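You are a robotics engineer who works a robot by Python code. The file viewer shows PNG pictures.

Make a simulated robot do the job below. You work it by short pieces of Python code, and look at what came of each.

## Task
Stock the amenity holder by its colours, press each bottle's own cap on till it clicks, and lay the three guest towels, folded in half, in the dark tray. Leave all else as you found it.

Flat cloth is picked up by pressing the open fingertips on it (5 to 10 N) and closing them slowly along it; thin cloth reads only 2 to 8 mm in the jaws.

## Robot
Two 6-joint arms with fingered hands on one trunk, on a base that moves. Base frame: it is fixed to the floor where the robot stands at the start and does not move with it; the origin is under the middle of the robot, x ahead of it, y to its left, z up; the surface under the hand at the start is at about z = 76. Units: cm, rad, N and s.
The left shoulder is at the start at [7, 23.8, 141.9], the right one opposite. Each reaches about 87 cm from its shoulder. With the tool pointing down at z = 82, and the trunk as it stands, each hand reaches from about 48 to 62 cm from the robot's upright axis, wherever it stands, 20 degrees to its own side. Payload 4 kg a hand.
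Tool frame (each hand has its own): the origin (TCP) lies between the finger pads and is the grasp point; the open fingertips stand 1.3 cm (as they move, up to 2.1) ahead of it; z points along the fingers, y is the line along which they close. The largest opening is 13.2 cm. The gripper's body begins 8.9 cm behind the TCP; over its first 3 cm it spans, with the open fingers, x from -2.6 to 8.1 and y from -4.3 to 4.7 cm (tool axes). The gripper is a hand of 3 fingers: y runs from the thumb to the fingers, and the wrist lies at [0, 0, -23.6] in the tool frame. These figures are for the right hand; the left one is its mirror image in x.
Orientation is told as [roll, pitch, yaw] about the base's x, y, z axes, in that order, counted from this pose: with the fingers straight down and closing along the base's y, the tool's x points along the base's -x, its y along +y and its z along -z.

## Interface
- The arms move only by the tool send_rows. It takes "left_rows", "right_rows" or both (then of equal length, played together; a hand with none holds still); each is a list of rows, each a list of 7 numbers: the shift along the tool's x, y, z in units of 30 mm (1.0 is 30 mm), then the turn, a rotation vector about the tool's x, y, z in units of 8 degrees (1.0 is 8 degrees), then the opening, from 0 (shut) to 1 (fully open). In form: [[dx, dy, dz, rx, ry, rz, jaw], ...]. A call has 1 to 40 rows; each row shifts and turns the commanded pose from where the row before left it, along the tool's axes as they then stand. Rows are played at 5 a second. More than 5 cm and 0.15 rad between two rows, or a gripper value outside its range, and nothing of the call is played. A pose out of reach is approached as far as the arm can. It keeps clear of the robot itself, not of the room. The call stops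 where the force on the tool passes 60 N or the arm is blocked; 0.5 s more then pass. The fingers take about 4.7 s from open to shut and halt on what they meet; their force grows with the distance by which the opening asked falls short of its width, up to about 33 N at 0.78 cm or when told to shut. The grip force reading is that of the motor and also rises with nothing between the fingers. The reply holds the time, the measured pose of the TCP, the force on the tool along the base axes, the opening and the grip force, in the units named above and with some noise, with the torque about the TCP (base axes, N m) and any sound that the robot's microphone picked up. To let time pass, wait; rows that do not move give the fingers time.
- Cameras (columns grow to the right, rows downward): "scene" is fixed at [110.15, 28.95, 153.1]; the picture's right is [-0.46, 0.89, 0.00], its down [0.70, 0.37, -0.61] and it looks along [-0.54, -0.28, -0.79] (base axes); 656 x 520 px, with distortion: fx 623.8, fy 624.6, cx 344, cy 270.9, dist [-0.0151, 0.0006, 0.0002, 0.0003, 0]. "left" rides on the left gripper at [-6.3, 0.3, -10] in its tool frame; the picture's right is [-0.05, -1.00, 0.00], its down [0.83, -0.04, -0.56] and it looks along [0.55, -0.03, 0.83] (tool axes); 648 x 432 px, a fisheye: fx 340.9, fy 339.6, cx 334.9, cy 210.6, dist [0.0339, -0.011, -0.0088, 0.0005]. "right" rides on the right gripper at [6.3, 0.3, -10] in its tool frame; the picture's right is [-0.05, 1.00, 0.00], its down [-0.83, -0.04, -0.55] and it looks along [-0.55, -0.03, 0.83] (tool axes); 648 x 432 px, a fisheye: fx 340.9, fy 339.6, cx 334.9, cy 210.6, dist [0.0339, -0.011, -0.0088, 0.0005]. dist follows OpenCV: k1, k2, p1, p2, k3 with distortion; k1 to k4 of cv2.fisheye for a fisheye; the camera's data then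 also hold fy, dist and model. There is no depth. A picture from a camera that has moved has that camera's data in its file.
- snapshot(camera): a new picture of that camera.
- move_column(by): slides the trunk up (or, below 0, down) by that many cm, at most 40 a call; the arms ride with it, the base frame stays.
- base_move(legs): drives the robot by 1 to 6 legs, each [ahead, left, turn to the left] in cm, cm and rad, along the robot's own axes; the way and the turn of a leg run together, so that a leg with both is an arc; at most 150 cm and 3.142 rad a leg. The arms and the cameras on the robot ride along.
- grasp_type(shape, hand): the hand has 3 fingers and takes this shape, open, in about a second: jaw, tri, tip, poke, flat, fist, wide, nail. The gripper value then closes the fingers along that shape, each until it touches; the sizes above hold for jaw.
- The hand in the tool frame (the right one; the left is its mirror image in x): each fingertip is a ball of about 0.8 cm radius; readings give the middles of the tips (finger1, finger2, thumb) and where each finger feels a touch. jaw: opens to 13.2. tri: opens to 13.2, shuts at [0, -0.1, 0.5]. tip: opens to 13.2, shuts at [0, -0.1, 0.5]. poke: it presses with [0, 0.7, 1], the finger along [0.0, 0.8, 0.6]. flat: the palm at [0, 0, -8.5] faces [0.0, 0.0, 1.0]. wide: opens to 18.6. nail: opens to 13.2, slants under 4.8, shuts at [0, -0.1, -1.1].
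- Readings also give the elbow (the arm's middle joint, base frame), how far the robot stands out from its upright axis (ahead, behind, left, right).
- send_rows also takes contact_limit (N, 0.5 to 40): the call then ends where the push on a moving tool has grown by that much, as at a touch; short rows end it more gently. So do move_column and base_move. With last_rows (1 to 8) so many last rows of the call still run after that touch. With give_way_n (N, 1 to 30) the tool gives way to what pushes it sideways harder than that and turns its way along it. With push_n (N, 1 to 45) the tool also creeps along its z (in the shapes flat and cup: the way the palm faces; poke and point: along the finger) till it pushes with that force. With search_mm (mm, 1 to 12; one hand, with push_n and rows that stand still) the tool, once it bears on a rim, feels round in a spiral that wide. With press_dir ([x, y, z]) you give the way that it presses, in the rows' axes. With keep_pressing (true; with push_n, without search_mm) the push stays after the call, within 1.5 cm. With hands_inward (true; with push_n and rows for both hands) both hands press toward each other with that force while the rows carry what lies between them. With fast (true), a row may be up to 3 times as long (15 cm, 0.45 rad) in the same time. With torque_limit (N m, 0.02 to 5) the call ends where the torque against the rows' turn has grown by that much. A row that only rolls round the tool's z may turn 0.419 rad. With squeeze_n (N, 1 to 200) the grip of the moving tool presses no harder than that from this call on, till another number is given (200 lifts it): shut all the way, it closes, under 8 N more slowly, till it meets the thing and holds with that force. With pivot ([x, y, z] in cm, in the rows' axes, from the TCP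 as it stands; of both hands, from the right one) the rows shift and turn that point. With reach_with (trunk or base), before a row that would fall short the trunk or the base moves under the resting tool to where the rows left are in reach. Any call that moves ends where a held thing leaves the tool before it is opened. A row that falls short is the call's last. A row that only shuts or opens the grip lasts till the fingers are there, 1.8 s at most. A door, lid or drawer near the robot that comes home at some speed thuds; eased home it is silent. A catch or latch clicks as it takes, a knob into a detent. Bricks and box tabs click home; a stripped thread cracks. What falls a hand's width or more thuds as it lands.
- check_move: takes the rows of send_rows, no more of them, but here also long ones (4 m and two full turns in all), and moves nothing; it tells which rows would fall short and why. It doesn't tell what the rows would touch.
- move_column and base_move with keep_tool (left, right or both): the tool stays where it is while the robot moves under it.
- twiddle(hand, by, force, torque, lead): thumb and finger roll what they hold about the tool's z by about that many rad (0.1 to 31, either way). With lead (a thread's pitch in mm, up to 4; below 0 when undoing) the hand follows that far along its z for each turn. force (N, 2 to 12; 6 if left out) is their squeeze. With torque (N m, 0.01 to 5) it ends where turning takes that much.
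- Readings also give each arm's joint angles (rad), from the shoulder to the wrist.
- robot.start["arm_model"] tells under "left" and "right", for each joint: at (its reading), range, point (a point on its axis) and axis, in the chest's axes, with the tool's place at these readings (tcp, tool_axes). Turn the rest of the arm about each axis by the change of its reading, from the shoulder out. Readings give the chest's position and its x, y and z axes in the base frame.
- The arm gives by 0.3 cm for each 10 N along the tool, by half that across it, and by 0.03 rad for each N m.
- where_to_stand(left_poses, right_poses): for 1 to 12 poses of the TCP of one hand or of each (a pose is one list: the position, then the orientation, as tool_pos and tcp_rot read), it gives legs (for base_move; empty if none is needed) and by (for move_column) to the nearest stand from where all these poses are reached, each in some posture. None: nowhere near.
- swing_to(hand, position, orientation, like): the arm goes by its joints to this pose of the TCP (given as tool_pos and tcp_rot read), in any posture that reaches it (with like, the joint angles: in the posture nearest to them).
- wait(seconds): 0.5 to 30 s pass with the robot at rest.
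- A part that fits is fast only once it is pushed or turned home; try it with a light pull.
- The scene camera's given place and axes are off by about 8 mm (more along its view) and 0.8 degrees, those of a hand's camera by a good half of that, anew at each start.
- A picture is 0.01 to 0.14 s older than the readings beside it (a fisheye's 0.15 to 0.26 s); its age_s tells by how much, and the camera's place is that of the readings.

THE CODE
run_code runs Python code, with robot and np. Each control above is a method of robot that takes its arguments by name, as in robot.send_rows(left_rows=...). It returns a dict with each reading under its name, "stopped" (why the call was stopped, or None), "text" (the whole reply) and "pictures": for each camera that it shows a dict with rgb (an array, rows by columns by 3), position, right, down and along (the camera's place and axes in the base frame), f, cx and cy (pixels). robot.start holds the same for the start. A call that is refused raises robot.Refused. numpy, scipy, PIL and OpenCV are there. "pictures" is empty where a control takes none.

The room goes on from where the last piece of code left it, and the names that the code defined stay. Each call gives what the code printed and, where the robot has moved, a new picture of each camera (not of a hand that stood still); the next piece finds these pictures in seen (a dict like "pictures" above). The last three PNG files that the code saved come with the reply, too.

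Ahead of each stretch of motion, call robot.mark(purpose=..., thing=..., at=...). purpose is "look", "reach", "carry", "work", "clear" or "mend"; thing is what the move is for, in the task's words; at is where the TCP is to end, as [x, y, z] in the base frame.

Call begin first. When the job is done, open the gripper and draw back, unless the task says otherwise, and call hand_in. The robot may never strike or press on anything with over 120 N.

Request:
begin()

```text
The code runs in /workdir/runs/start0.
clock: 0.0
left_tool_pos: [41.31, 24.88, 95.51]
left_tcp_rot: [0.0, 0.0, 0.0]
left_force: [0.0, 0.0, 0.0]
left_ft_torque: [0.0, 0.0, 0.0]
left_grip_width: 13.2
left_gripper_force: 0.2
left_shape: jaw
left_fingertips: [[-1.15, 7.39, 0.49], [1.22, 7.4, 0.55], [0.01, -7.48, 0.37]]
left_joint angles: [0.023, 0.045, 0.0, 1.939, 0.049, -1.96, 1.588]
left_elbow: [10.7, 25.2, 110.0]
right_tool_pos: [54.17, -15.88, 102.38]
right_tcp_rot: [0.0, 0.0, 0.0]
right_force: [0.0, 0.0, 0.0]
right_ft_torque: [0.0, 0.0, 0.0]
right_grip_width: 13.2
right_gripper_force: 0.0
right_shape: jaw
right_fingertips: [[1.17, 7.35, 0.53], [-1.12, 7.32, 0.57], [0.0, -7.5, 0.4]]
right_joint angles: [0.478, -0.216, 0.0, 1.527, -0.211, -2.004, -1.559]
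right_elbow: [24.1, -16.9, 115.5]
trunk travel left (down, up): [-86.5, 7.5]
robot x, y, heading: [-0.17, -0.26, 0.004]
stands out: [58.0, 24.0, 33.0, 30.0]
chest position: [0.33, 0.05, 141.89]
chest axes: [[1.0, 0.0, -0.0023], [0.0, 1.0, -0.0003], [0.0023, 0.0003, 1.0]]
at 0 s; pictures: scene, right, left
```

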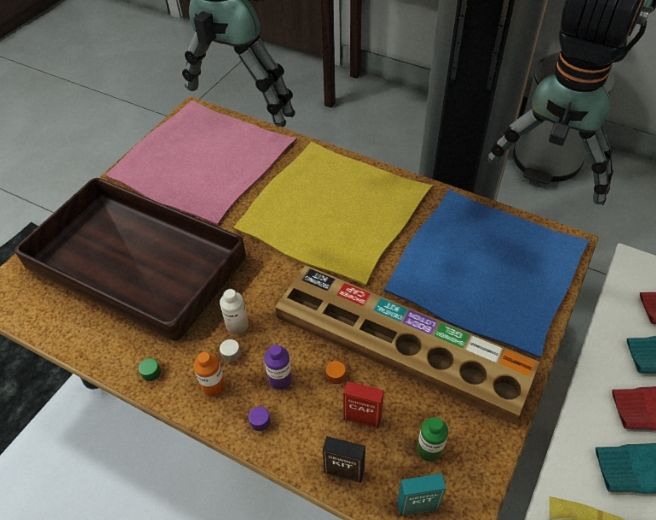

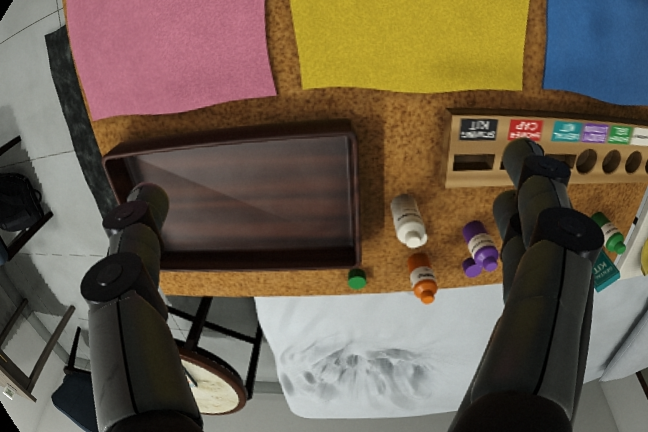

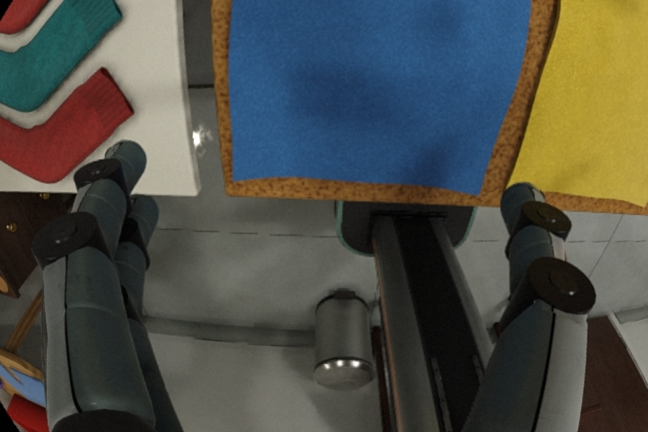

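```python
import cv2, json
from PIL import Image
S=robot.start
print(S.keys())
for k,v in S['pictures'].items():
    print(k,{a:(b if a!='rgb' else b.shape) for a,b in v.items()})
print(S['arm_model'])
def up(img,box,s,name):
    x0,y0,x1,y1=box
    im=Image.fromarray(img).crop(box).resize((int((x1-x0)*s),int((y1-y0)*s)),Image.BICUBIC)
    im.save(name); return im
up(S['pictures']['scene']['rgb'],(120,240,560,520),3,'a.png')
up(S['pictures']['right']['rgb'],(320,80,648,320),4,'b.png')
```

```text
dict_keys(['stopped', 'text', 'clock', 'left_tool_pos', 'left_tcp_rot', 'left_force', 'left_ft_torque', 'left_grip_width', 'left_gripper_force', 'left_shape', 'left_fingertips', 'left_joint angles', 'left_elbow', 'right_tool_pos', 'right_tcp_rot', 'right_force', 'right_ft_torque', 'right_grip_width', 'right_gripper_force', 'right_shape', 'right_fingertips', 'right_joint angles', 'right_elbow', 'trunk travel left (down, up)', 'robot x, y, heading', 'stands out', 'chest position', 'chest axes', 'pictures', 'arm_model'])
scene {'position': array([110.15,  28.95, 153.1 ]), 'right': array([-0.4626,  0.8866,  0.    ]), 'down': array([ 0.7013,  0.366 , -0.6117]), 'along': array([-0.5423, -0.283 , -0.7911]), 'f': 623.8, 'cx': 344.0, 'cy': 270.9, 'fy': 624.6, 'dist': array([-0.0151,  0.0006,  0.0002,  0.0003,  0.    ]), 'model': 'radial', 'age_s': 0.093, 'rgb': (520, 656, 3)}
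right {'position': array([ 47.84, -15.65, 112.4 ]), 'right': array([0.053 , 0.9986, 0.002 ]), 'down': array([ 0.8314, -0.0452,  0.5539]), 'along': array([ 0.5532, -0.0276, -0.8325]), 'f': 340.9, 'cx': 334.9, 'cy': 210.6, 'fy': 339.6, 'dist': array([ 0.0339, -0.011 , -0.0088,  0.0005]), 'model': 'fisheye', 'age_s': 0.186, 'rgb': (432, 648, 3)}
left {'position': array([ 47.6 ,  25.16, 105.69]), 'right': array([ 0.0512, -0.9987, -0.0011]), 'down': array([-0.8302, -0.0432,  0.5558]), 'along': array([-0.5551, -0.0275, -0.8313]), 'f': 340.9, 'cx': 334.9, 'cy': 210.6, 'fy': 339.6, 'dist': array([ 0.0339, -0.011 , -0.0088,  0.0005]), 'model': 'fisheye', 'age_s': 0.213, 'rgb': (432, 648, 3)}
{'left': {'at': [0.02356, 0.0459, 0.0, 1.93976, 0.04957, -1.96053, 1.58825], 'range': [[-1.15192, 2.96706], [-0.40143, 2.56563], [0.0, 0.0], [0.03491, 2.51327], [-2.86234, 2.86234], [-2.00713, 2.00713], [-3.00197, 3.00197]], 'point': [[6.67, 16.74, 0.07], [6.67, 23.72, 0.07], [6.92, 24.16, -9.53], [10.49, 25.2, -31.86], [20.96, 25.16, -30.74], [40.76, 24.8, -22.5], [40.78, 24.81, -28.0]], 'axis': [[0.0, -1.0, -0.0003], [0.9997, 0.0, 0.0258], [0.0, 0.0, 0.0], [0.0012, -0.9989, -0.0463], [-0.9231, 0.0167, -0.3843], [-0.0179, -0.9998, -0.0005], [-0.0047, -0.0004, 1.0]], 'slides': [False, False, False, False, False, False, False], 'tcp': [40.87, 24.81, -46.13], 'tool_axes': [[-1.0, 0.0005, -0.0047], [0.0005, 1.0, 0.0004], [0.0047, 0.0004, -1.0]]}, 'right': {'at': [0.47839, -0.2166, 0.0, 1.52699, -0.21101, -2.00451, -1.55928], 'range': [[-1.15192, 2.96706], [-0.40143, 2.56563], [0.0, 0.0], [0.03491, 2.51327], [-2.86234, 2.86234], [-2.00713, 2.00713], [-3.00197, 3.00197]], 'point': [[6.67, -16.84, 0.05], [6.67, -23.82, 0.05], [11.01, -21.75, -8.28], [23.8, -16.92, -26.32], [34.17, -16.18, -24.69],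 [53.6, -15.98, -15.6], [53.62, -15.98, -21.1]], 'axis': [[0.0, -1.0, -0.0003], [-0.8867, 0.0002, -0.4624], [0.0, 0.0, 0.0], [0.0994, -0.9766, -0.1909], [0.9056, 0.0093, 0.424], [0.0108, -0.9999, -0.0012], [0.0041, 0.0013, -1.0]], 'slides': [False, False, False, False, False, False, False], 'tcp': [53.7, -15.95, -39.23], 'tool_axes': [[-1.0, 0.0006, -0.0041], [0.0006, 1.0, 0.0013], [0.0041, 0.0013, -1.0]]}}
at 0 s; pictures: a.png, b.png
```

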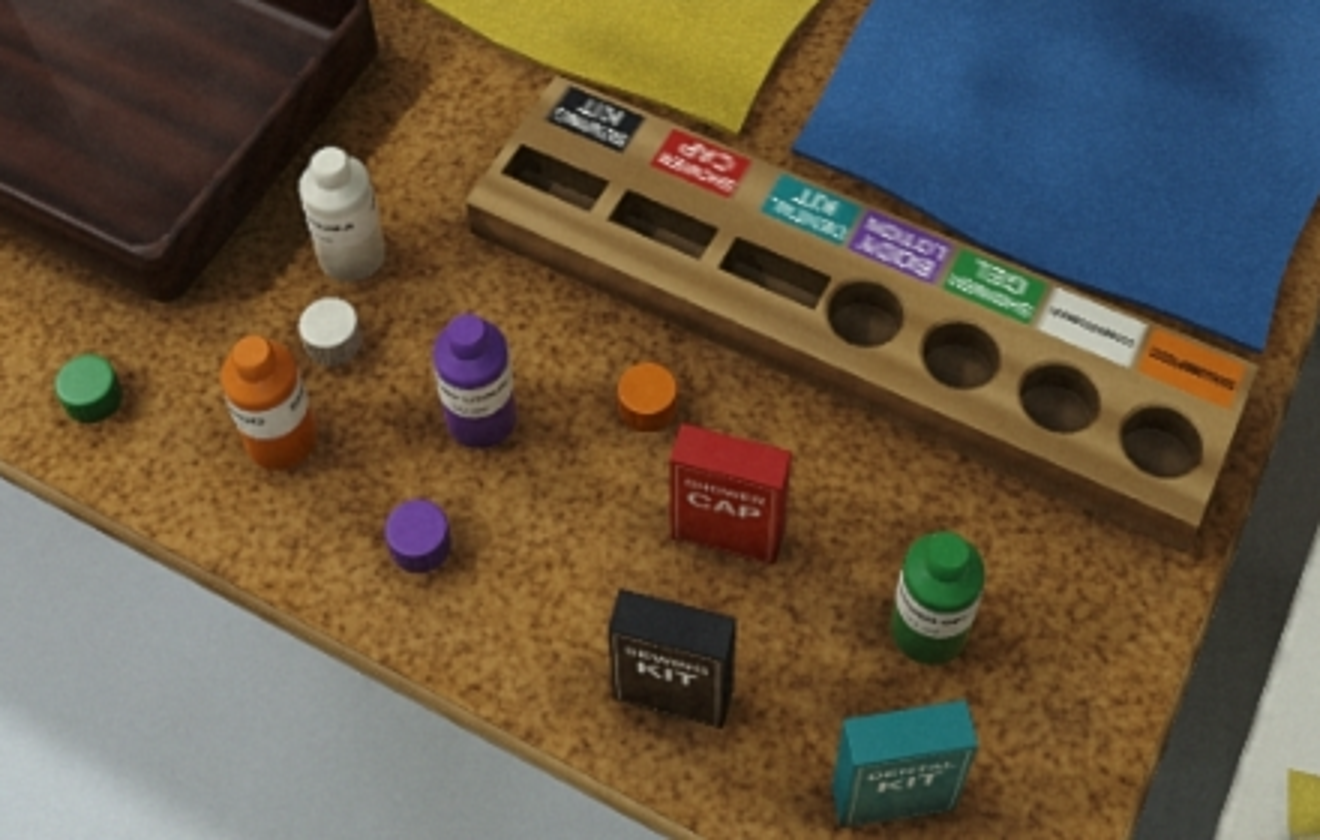

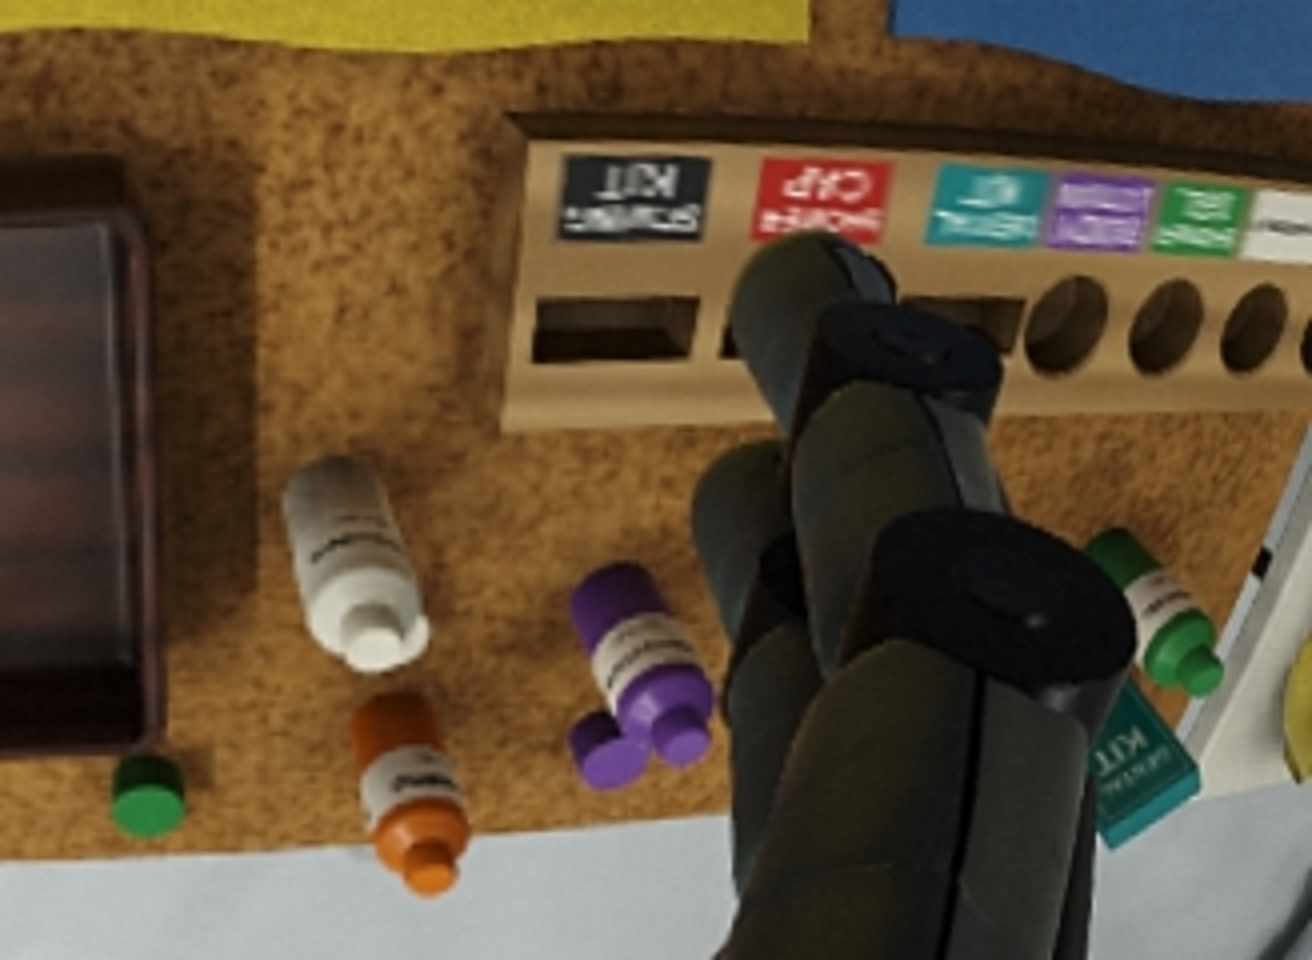

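```python
from scipy.spatial.transform import Rotation as Rot
from scipy.optimize import least_squares
np.set_printoptions(precision=2,suppress=True,linewidth=150)
def camR(c):
    M=np.array([c['right'],c['down'],c['along']],float)
    U,_,Vt=np.linalg.svd(M); return U@Vt
def K(c): return np.array([[c['f'],0,c['cx']],[0,c['fy'],c['cy']],[0,0,1.]])
def proj(c,P):
    P=np.atleast_2d(np.array(P,float)); q=(P-c['position'])@camR(c).T
    d=c['dist']
    if c['model']=='fisheye':
        r=np.hypot(q[:,0],q[:,1]); th=np.arctan2(r,q[:,2])
        td=th*(1+d[0]*th**2+d[1]*th**4+d[2]*th**6+d[3]*th**8)
        s=td/np.maximum(r,1e-9); x=q[:,0]*s;y=q[:,1]*s
    else:
        a=q[:,0]/q[:,2];b=q[:,1]/q[:,2];r2=a*a+b*b
        k=1+d[0]*r2+d[1]*r2**2+d[4]*r2**3
        x=a*k+2*d[2]*a*b+d[3]*(r2+2*a*a); y=b*k+d[2]*(r2+2*b*b)+2*d[3]*a*b
    return np.stack([c['f']*x+c['cx'],c['fy']*y+c['cy']],1)
def ray(c,uv):
    uv=np.array(uv,float).reshape(-1,1,2)
    if c['model']=='fisheye':
        x=(uv[:,0,0]-c['cx'])/c['f'];y=(uv[:,0,1]-c['cy'])/c['fy'];td=np.hypot(x,y);th=td.copy();d=c['dist']
        for i in range(20):
            th=td/(1+d[0]*th**2+d[1]*th**4+d[2]*th**6+d[3]*th**8)
        s=np.sin(th)/np.maximum(td,1e-9); q=np.stack([x*s,y*s,np.cos(th)],1)
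    else:
        n=cv2.undistortPoints(uv,K(c),np.array(c['dist'],float)).reshape(-1,2)
        q=np.c_[n,np.ones(len(n))]; q/=np.linalg.norm(q,axis=1)[:,None]
    return q@camR(c)
def onz(c,uv,z):
    r=ray(c,uv); t=(z-c['position'][2])/r[:,2]
    P=c['position']+r*t[:,None]
    return P[0] if len(P)==1 else P
def tri(obs):
    A=np.zeros((3,3));b=np.zeros(3);rs=[]
    for c,uv in obs:
        r=ray(c,uv)[0];M=np.eye(3)-np.outer(r,r);A+=M;b+=M@c['position'];rs.append((M,c['position']))
    P=np.linalg.solve(A,b)
    return P,[round(float(np.linalg.norm(M@(P-o))),2) for M,o in rs]
def ortho(c,xr,yr,z,ppc=10,name=None,grid=5):
    # image up = +x , image left = +y
    xs=np.arange(xr[1],xr[0],-1/ppc);ys=np.arange(yr[1],yr[0],-1/ppc)
    X,Y=np.meshgrid(xs,ys,indexing='ij')
    uv=proj(c,np.stack([X.ravel(),Y.ravel(),np.full(X.size,z)],1)).astype(np.float32)
    im=cv2.remap(c['rgb'],uv[:,0].reshape(X.shape),uv[:,1].reshape(X.shape),cv2.INTER_CUBIC)
    im=np.ascontiguousarray(im)
    if grid:
        for x in np.arange(np.ceil(xr[0]/grid)*grid,xr[1],grid):
            r=int(round((xr[1]-x)*ppc)); cv2.putText(im,'%g'%x,(2,r+4),0,0.45,(255,255,255),1)
            for y in np.arange(np.ceil(yr[0]/grid)*grid,yr[1],grid):
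                cc=int(round((yr[1]-y)*ppc)); cv2.drawMarker(im,(cc,r),(0,255,255),cv2.MARKER_CROSS,7,1)
        for y in np.arange(np.ceil(yr[0]/grid)*grid,yr[1],grid):
            cc=int(round((yr[1]-y)*ppc)); cv2.putText(im,'%g'%y,(cc-10,12),0,0.45,(255,255,255),1)
    if name: Image.fromarray(im).save(name)
    return im
sc0=S['pictures']['scene'];r0=S['pictures']['right'];l0=S['pictures']['left']
A=lambda x,y:(120+(x+.5)/3-.5,240+(y+.5)/3-.5)
B=lambda x,y:(320+(x+.5)/4-.5,80+(y+.5)/4-.5)
pairs={'white top':(A(330,160),B(375,648)),'orange top':(A(253,350),B(432,876)),'purple top':(A(468,328),B(685,745)),'green top':(A(947,549),B(1206,680)),
'green cap':(A(86,380),B(149,810)),'purple cap':(A(417,526),B(613,762)),
'holder c1':(A(557,77),B(529,141)),'holder c2':(A(468,200),B(501,431)),
'hole p':(A(864,314),B(1067,325)),'hole g':(A(960,355),B(1166,327)),'hole w':(A(1058,398),B(1254,329)),
'yel c':(A(738,132),B(809,42)),'blue c':(A(793,152),B(892,34)),
'pink1':((218,224),(277,96)),'yel2':((234,227),(303,89))}
for k,(a,b) in pairs.items(): print(k,*tri([(sc0,a),(r0,b)]))
print(tri([(sc0,(588,238)),(l0,(233,180))]),tri([(sc0,(447,191)),(l0,(478,194))]),tri([(sc0,(432,185)),(l0,(508,183))]))
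ortho(sc0,(25,100),(-55,45),76,12,'a.png');
ortho(r0,(25,100),(-55,45),76,12,'b.png');
ortho(l0,(25,100),(-55,45),76,12,'c.png');
```

```text
white top [72.54 -8.21 82.69] [0.33, 0.33]
orange top [82.51 -5.38 82.84] [0.39, 0.39]
purple top [77.23  2.31 82.93] [0.47, 0.47]
green top [76.84 24.71 83.27] [0.8, 0.8]
green cap [ 85.  -14.5  76.5] [0.31, 0.31]
purple cap [83.93  3.2  76.76] [0.52, 0.52]
holder c1 [59.56 -3.67 77.14] [0.5, 0.5]
holder c2 [68.58 -3.61 77.52] [0.4, 0.4]
hole p [65.17 16.38 77.7 ] [0.79, 0.79]
hole g [65.12 21.19 77.78] [0.82, 0.82]
hole w [65.08 26.   77.86] [0.89, 0.89]
yel c [56.9   5.65 75.27] [0.66, 0.66]
blue c [56.52  8.69 75.07] [0.72, 0.72]
pink1 [ 57.15 -22.71  74.38] [0.08, 0.08]
yel2 [ 56.56 -19.72  74.58] [0.16, 0.16]
(array([31.03, 34.27, 74.98]), [0.86, 0.86]) (array([29.12,  7.62, 72.28]), [0.66, 0.66]) (array([32.29,  5.74, 75.36]), [0.38, 0.38])
at 0 s; pictures: a.png, b.png, c.png
```

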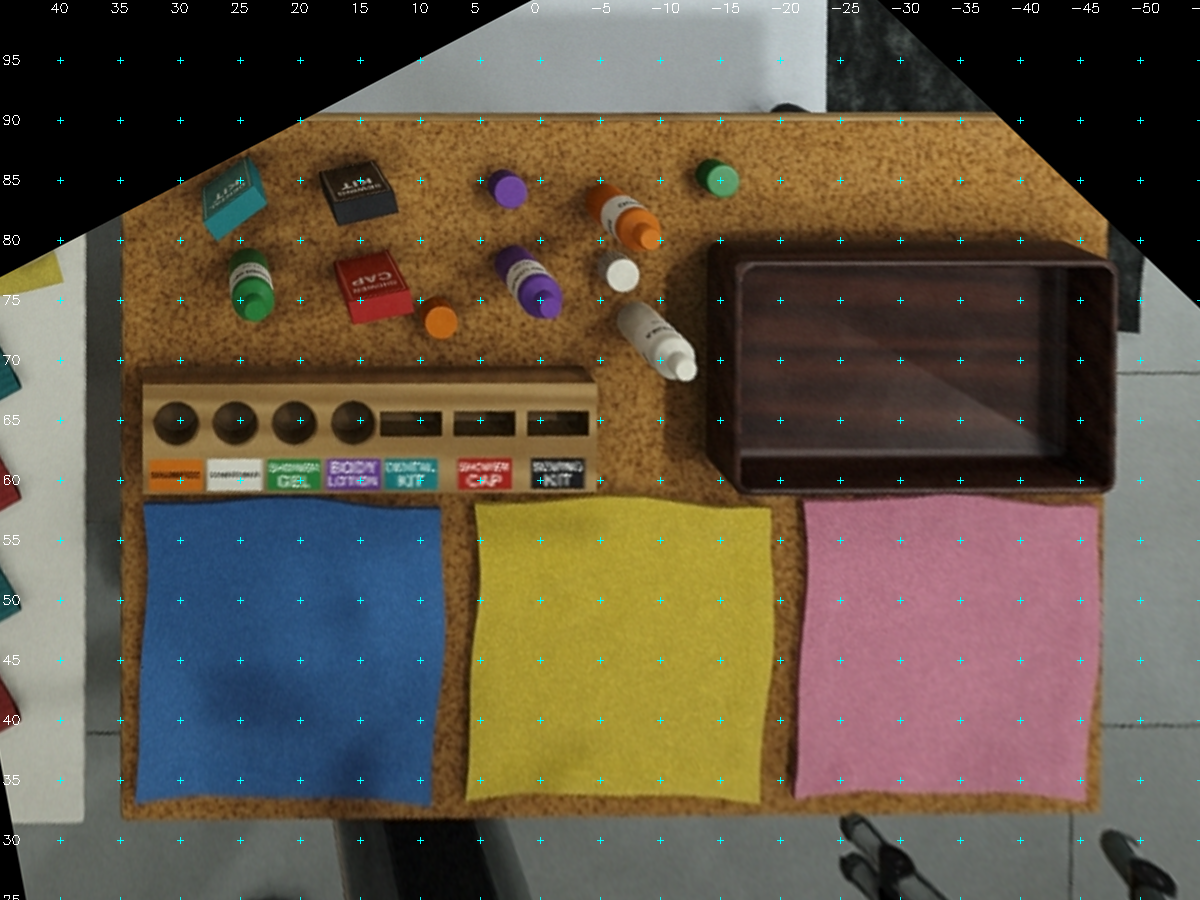

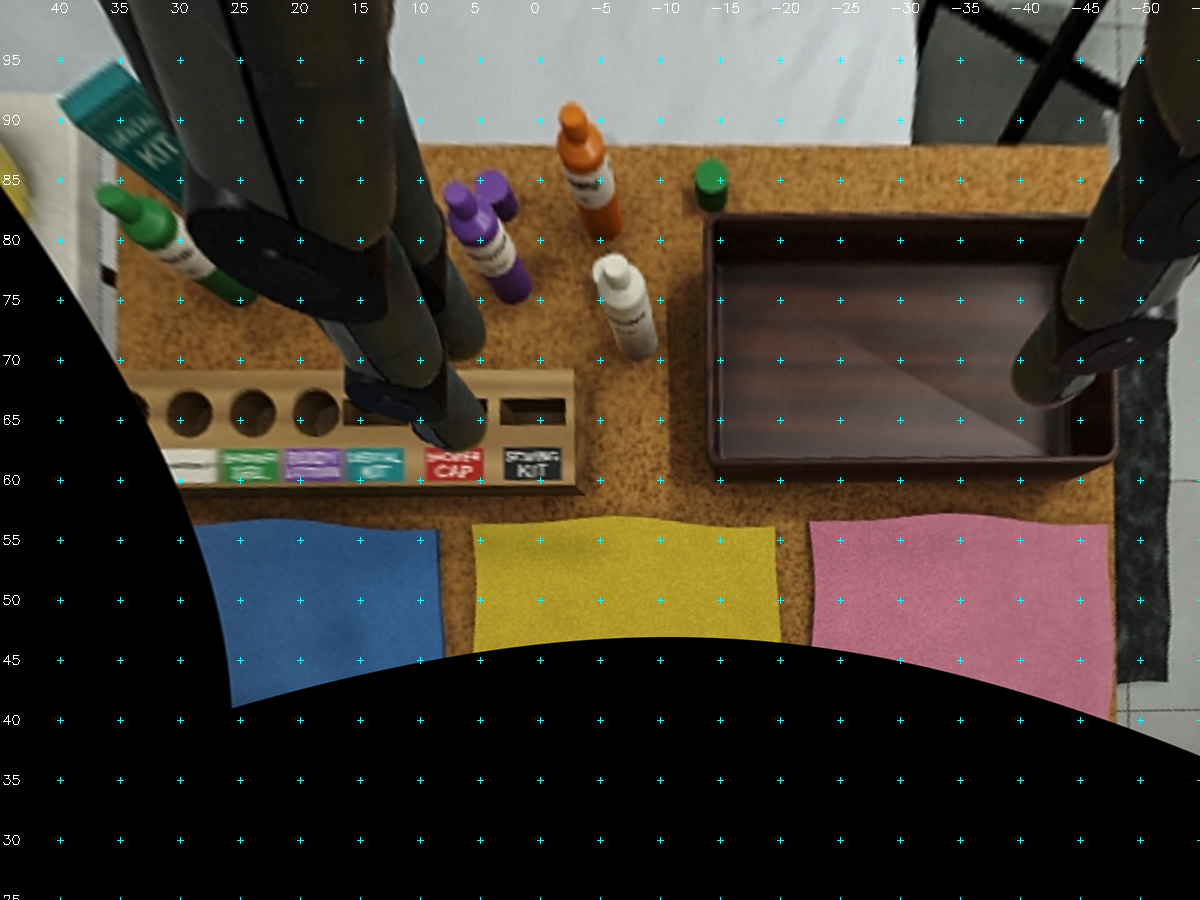

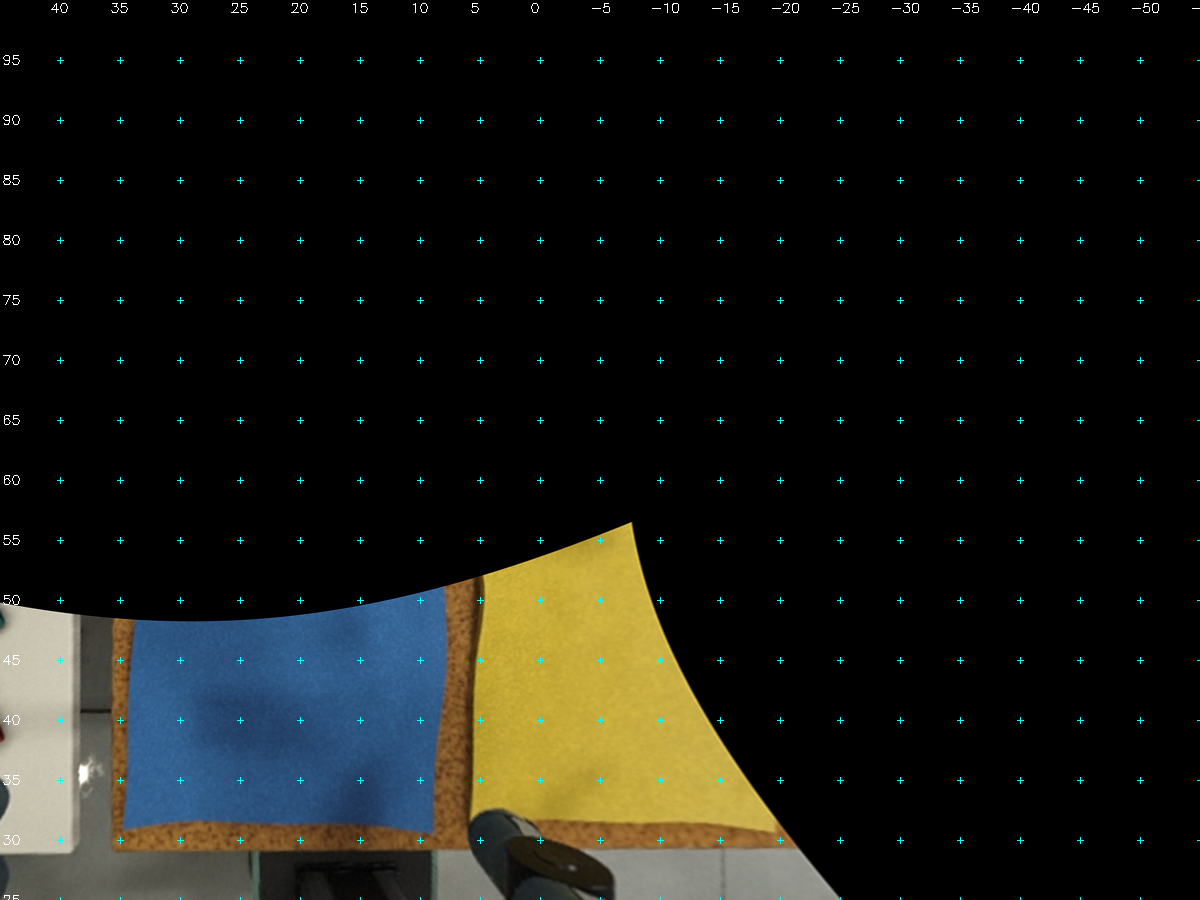

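```python
import time
for nm,kw in {
 'L far down':dict(left_poses=[[84,25,82,0,0,0],[83,15,82,0,0,0],[65,30,84,0,0,0],[65,0,84,0,0,0]]),
 'R far down':dict(right_poses=[[84,-14.5,77,0,0,0],[83,3,77,0,0,0],[65,20,84,0,0,0]]),
 'L one':dict(left_poses=[[84,25,82,0,0,0]]),
 'L tilt':dict(left_poses=[[84,25,82,0,-0.6,0]]),
 'L tilt+':dict(left_poses=[[84,25,82,0,0.6,0]]),
 'L 65':dict(left_poses=[[65,25,82,0,0,0]]),
 'L 75':dict(left_poses=[[75,25,82,0,0,0]]),
 }.items():
    try:
        r=robot.where_to_stand(**kw); print(nm,r if r is None else {k:v for k,v in r.items() if k!='pictures'})
    except Exception as e: print(nm,'ERR',e)
up(sc0['rgb'],(0,0,656,520),2,'a.png')
up(l0['rgb'],(0,0,648,432),2,'b.png')
up(r0['rgb'],(0,0,648,432),2,'c.png')
```

```text
L far down {'stopped': None, 'text': 'legs: None\nby: None', 'legs': None, 'by': None}
R far down {'stopped': None, 'text': 'legs: None\nby: None', 'legs': None, 'by': None}
L one {'stopped': None, 'text': 'legs: None\nby: None', 'legs': None, 'by': None}
L tilt {'stopped': None, 'text': 'legs: None\nby: None', 'legs': None, 'by': None}
L tilt+ {'stopped': None, 'text': 'legs: None\nby: None', 'legs': None, 'by': None}
L 65 {'stopped': None, 'text': 'legs: []\nby: -30.0', 'legs': [], 'by': -30.0}
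L 75 {'stopped': None, 'text': 'legs: None\nby: None', 'legs': None, 'by': None}
at 0 s; pictures: scene, a.png, b.png, c.png
```

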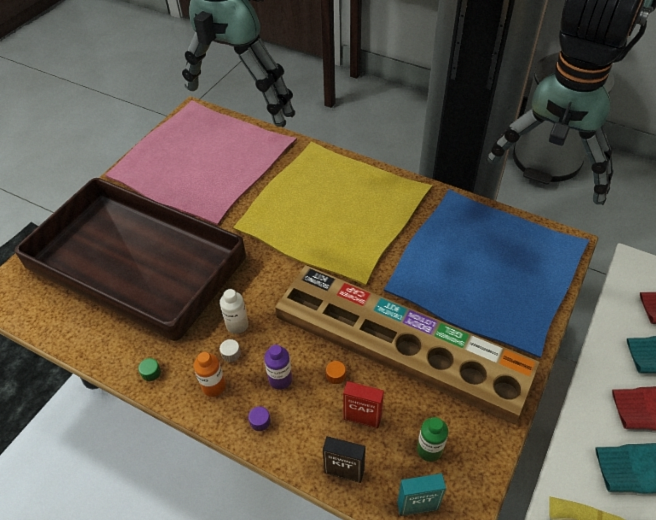

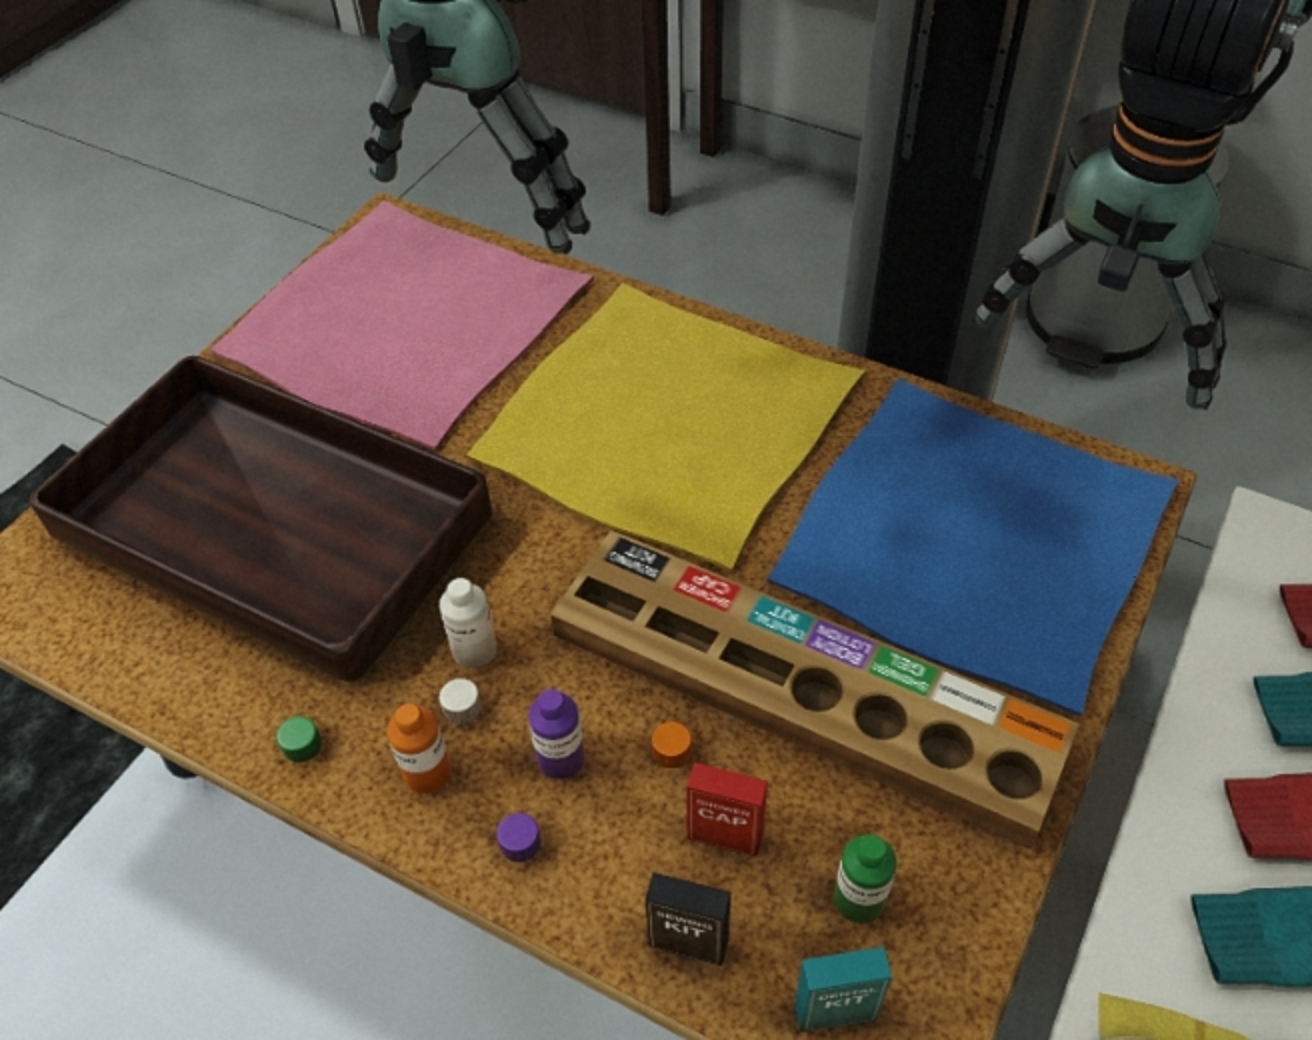

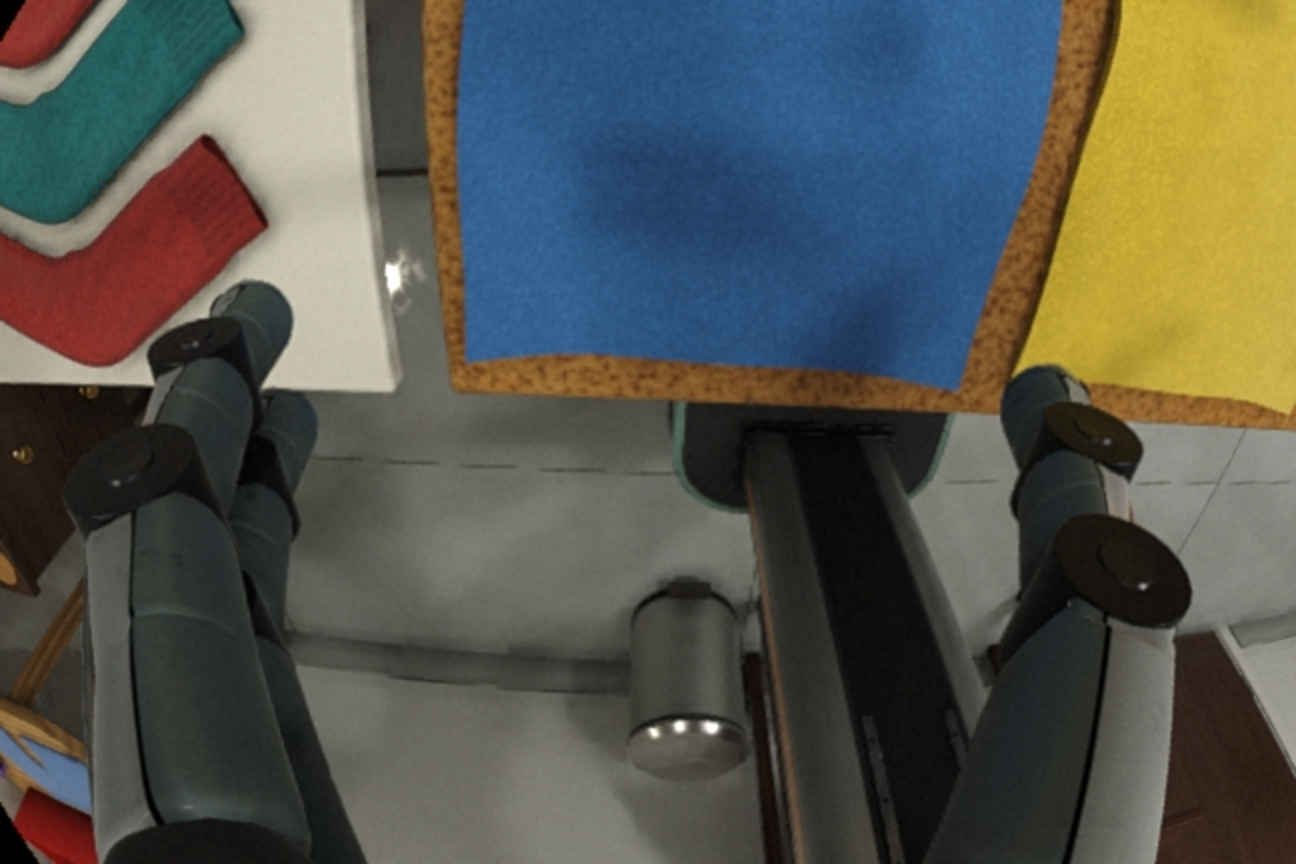

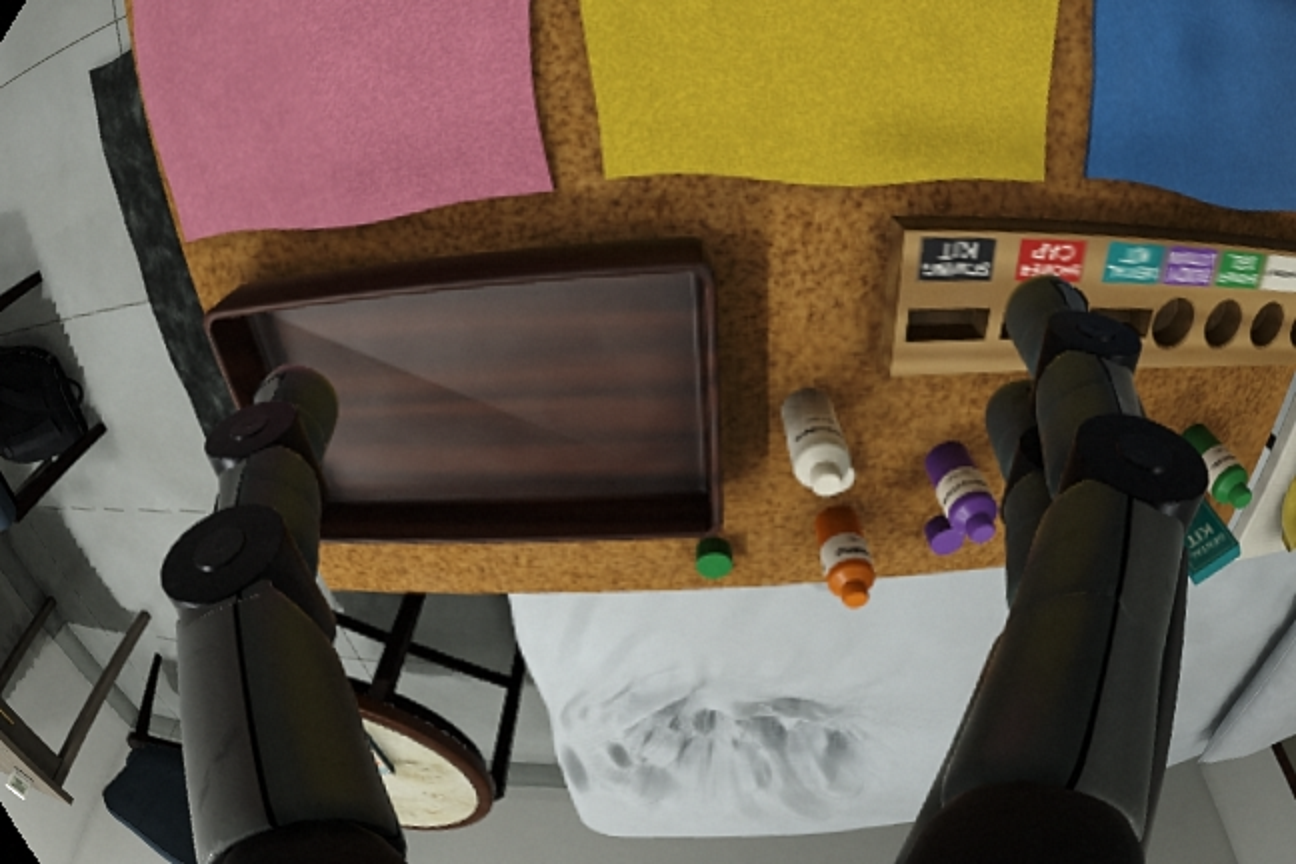

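```python
AM=S['arm_model']
R0=np.diag([-1.,1,-1])
def rpy2R(rpy): return Rot.from_euler('xyz',rpy).as_matrix()@R0
def R2rpy(R): return Rot.from_matrix(R@R0.T).as_euler('xyz')
def rodr(a,t):
    Kx=np.array([[0,-a[2],a[1]],[a[2],0,-a[0]],[-a[1],a[0],0]]);return np.eye(3)+np.sin(t)*Kx+(1-np.cos(t))*Kx@Kx
def fk(h,q,full=False):
    m=AM[h];R=np.eye(3);t=np.zeros(3);pts=[]
    for i in range(7):
        a=np.array(m['axis'][i]);p=np.array(m['point'][i]);pts.append(R@p+t)
        if np.linalg.norm(a)<.5: continue
        Ri=rodr(a/np.linalg.norm(a),q[i]-m['at'][i]); t=t+R@(p-Ri@p);R=R@Ri
    P=R@np.array(m['tcp'])+t;RT=R@np.array(m['tool_axes']).T
    return (P,RT,np.array(pts)) if full else (P,RT)
IDX=[0,1,3,4,5,6]
def ik(h,P,R,chest,q0,yaw=0):
    Rc=Rot.from_euler('z',yaw).as_matrix()
    Pl=Rc.T@(np.array(P)-chest);Rl=Rc.T@R
    rg=np.array(AM[h]['range'])[IDX]
    def f(x):
        q=np.zeros(7);q[IDX]=x;p,r=fk(h,q)
        return np.r_[p-Pl,20*Rot.from_matrix(r@Rl.T).as_rotvec()]
    x0=np.clip(np.array(q0)[IDX],rg[:,0]+1e-3,rg[:,1]-1e-3)
    s=least_squares(f,x0,bounds=(rg[:,0],rg[:,1]),max_nfev=40)
    q=np.zeros(7);q[IDX]=s.x
    return q,np.linalg.norm(s.fun)
for x in [66,68,70,72,74]:
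    r=robot.where_to_stand(left_poses=[[x,24,82,0,0,0]]);print(x,r['legs'],r['by'])
for pit in [-0.5,-0.8,-1.0,-1.2]:
  for x in [76,80,84,87]:
    r=robot.where_to_stand(left_poses=[[x,24,80,0,pit,0]]);print(pit,x,r['legs'],r['by'])
print(rpy2R([0,-0.8,0]))
```

```text
66 [] -30.0
68 [[-7.5, 0.0, 0.0], [0.0, 0.0, -0.524]] -30.0
70 [[0.0, 0.0, -1.571]] -40.0
72 None None
74 None None
-0.5 76 [] -40.0
-0.5 80 [[-7.5, 0.0, 0.0], [0.0, 0.0, -0.524]] -40.0
-0.5 84 None None
-0.5 87 None None
-0.8 76 [] -40.0
-0.8 80 [] -40.0
-0.8 84 [] -40.0
-0.8 87 None None
-1.0 76 [] -40.0
-1.0 80 [] -50.0
-1.0 84 [] -50.0
-1.0 87 [] -50.0
-1.2 76 [] -40.0
-1.2 80 [] -50.0
-1.2 84 [] -50.0
-1.2 87 [] -50.0
[[-0.7   0.    0.72]
 [ 0.    1.    0.  ]
 [-0.72  0.   -0.7 ]]
at 0 s; pictures: scene
```

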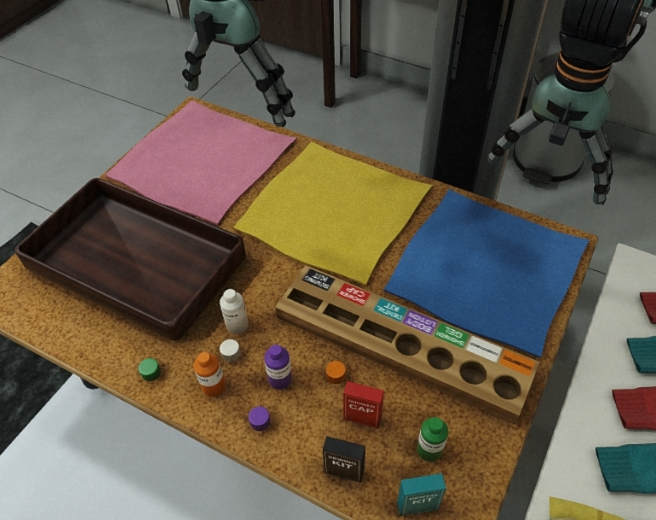

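```python
for p in [[92,24,142],[96,24,142],[100,24,142],[104,24,142],[110,24,142],[100,-24,142],[96,0,142]]:
    r=robot.where_to_stand(left_poses=[p+[0,-1.57,0]]);r2=robot.where_to_stand(right_poses=[p+[0,-1.57,0]]);print(p,r['legs'],r['by'],'|',r2['legs'],r2['by'])
for p in [[76,10,82],[80,10,82],[84,10,82],[84,-10,82],[80,-10,82],[76,-10,82]]:
  for yaw in [0,-0.8]:
    r=robot.where_to_stand(left_poses=[p+[0,0,yaw]]);r2=robot.where_to_stand(right_poses=[p+[0,0,-yaw]]);print(p,yaw,r['legs'],r['by'],'|',r2['legs'],r2['by'])
g=lambda im,gm:(255*(im/255.)**gm).astype(np.uint8)
up(g(l0['rgb'],0.6),(310,180,510,300),6,'a.png')
up(g(sc0['rgb'],0.6),(0,330,200,480),6,'b.png')
up(g(sc0['rgb'],0.6),(456,220,656,520),3,'c.png')
for z in [0,10,20,30]:
    print(z,onz(l0,[(335.5,203),(337,230),(345,246),(358,253),(373,255),(477,208),(472,230),(463,243),(455,248),(373,214),(446,215)],z).round(1).tolist())
```

```text
[92, 24, 142] [[-7.5, 0.0, 0.0], [0.0, 0.0, -0.524]] 0.0 | [[0.0, -15.0, 0.0], [0.0, 0.0, 1.571]] 0.0
[96, 24, 142] [[0.0, 0.0, -1.571]] 0.0 | [[0.0, -15.0, 0.0], [0.0, 0.0, 1.571]] 0.0
[100, 24, 142] None None | None None
[104, 24, 142] None None | None None
[110, 24, 142] None None | None None
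[100, -24, 142] [[30.0, -82.5, 0.0]] 0.0 | [[-7.5, -15.0, 0.0], [0.0, 0.0, 1.047]] 0.0
[96, 0, 142] [[0.0, 0.0, -1.571]] -30.0 | [[-7.5, 0.0, 0.0], [0.0, 0.0, 1.047]] 0.0
[76, 10, 82] 0 None None | None None
[76, 10, 82] -0.8 None None | None None
[80, 10, 82] 0 None None | None None
[80, 10, 82] -0.8 None None | None None
[84, 10, 82] 0 None None | None None
[84, 10, 82] -0.8 None None | None None
[84, -10, 82] 0 None None | None None
[84, -10, 82] -0.8 None None | None None
[80, -10, 82] 0 None None | None None
[80, -10, 82] -0.8 None None | None None
[76, -10, 82] 0 None None | None None
[76, -10, 82] -0.8 None None | None None
0 [[-19.6, 21.6, 0.0], [-32.0, 20.4, 0.0], [-39.9, 16.7, 0.0], [-43.4, 11.1, -0.0], [-44.3, 4.8, 0.0], [-18.9, -33.8, -0.0], [-29.6, -34.8, 0.0], [-36.5, -32.7, 0.0], [-39.3, -29.8, 0.0], [-23.8, 7.2, 0.0], [-22.8, -21.6, 0.0]]
10 [[-13.2, 21.9, 10.0], [-24.5, 20.8, 10.0], [-31.7, 17.5, 10.0], [-34.8, 12.5, 10.0], [-35.6, 6.8, 10.0], [-12.6, -28.2, 10.0], [-22.3, -29.1, 10.0], [-28.6, -27.2, 10.0], [-31.1, -24.6, 10.0], [-17.0, 8.9, 10.0], [-16.1, -17.1, 10.0]]
20 [[-6.9, 22.3, 20.0], [-16.9, 21.3, 20.0], [-23.4, 18.3, 20.0], [-26.2, 13.8, 20.0], [-26.9, 8.7, 20.0], [-6.3, -22.7, 20.0], [-15.0, -23.5, 20.0], [-20.6, -21.8, 20.0], [-22.9, -19.4, 20.0], [-10.3, 10.6, 20.0], [-9.5, -12.7, 20.0]]
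30 [[-0.5, 22.6, 30.0], [-9.4, 21.7, 30.0], [-15.1, 19.1, 30.0], [-17.6, 15.1, 30.0], [-18.2, 10.6, 30.0], [0.0, -17.1, 30.0], [-7.7, -17.8, 30.0], [-12.7, -16.3, 30.0], [-14.7, -14.2, 30.0], [-3.5, 12.3, 30.0], [-2.8, -8.3, 30.0]]
at 0 s; pictures: scene, a.png, b.png, c.png
```

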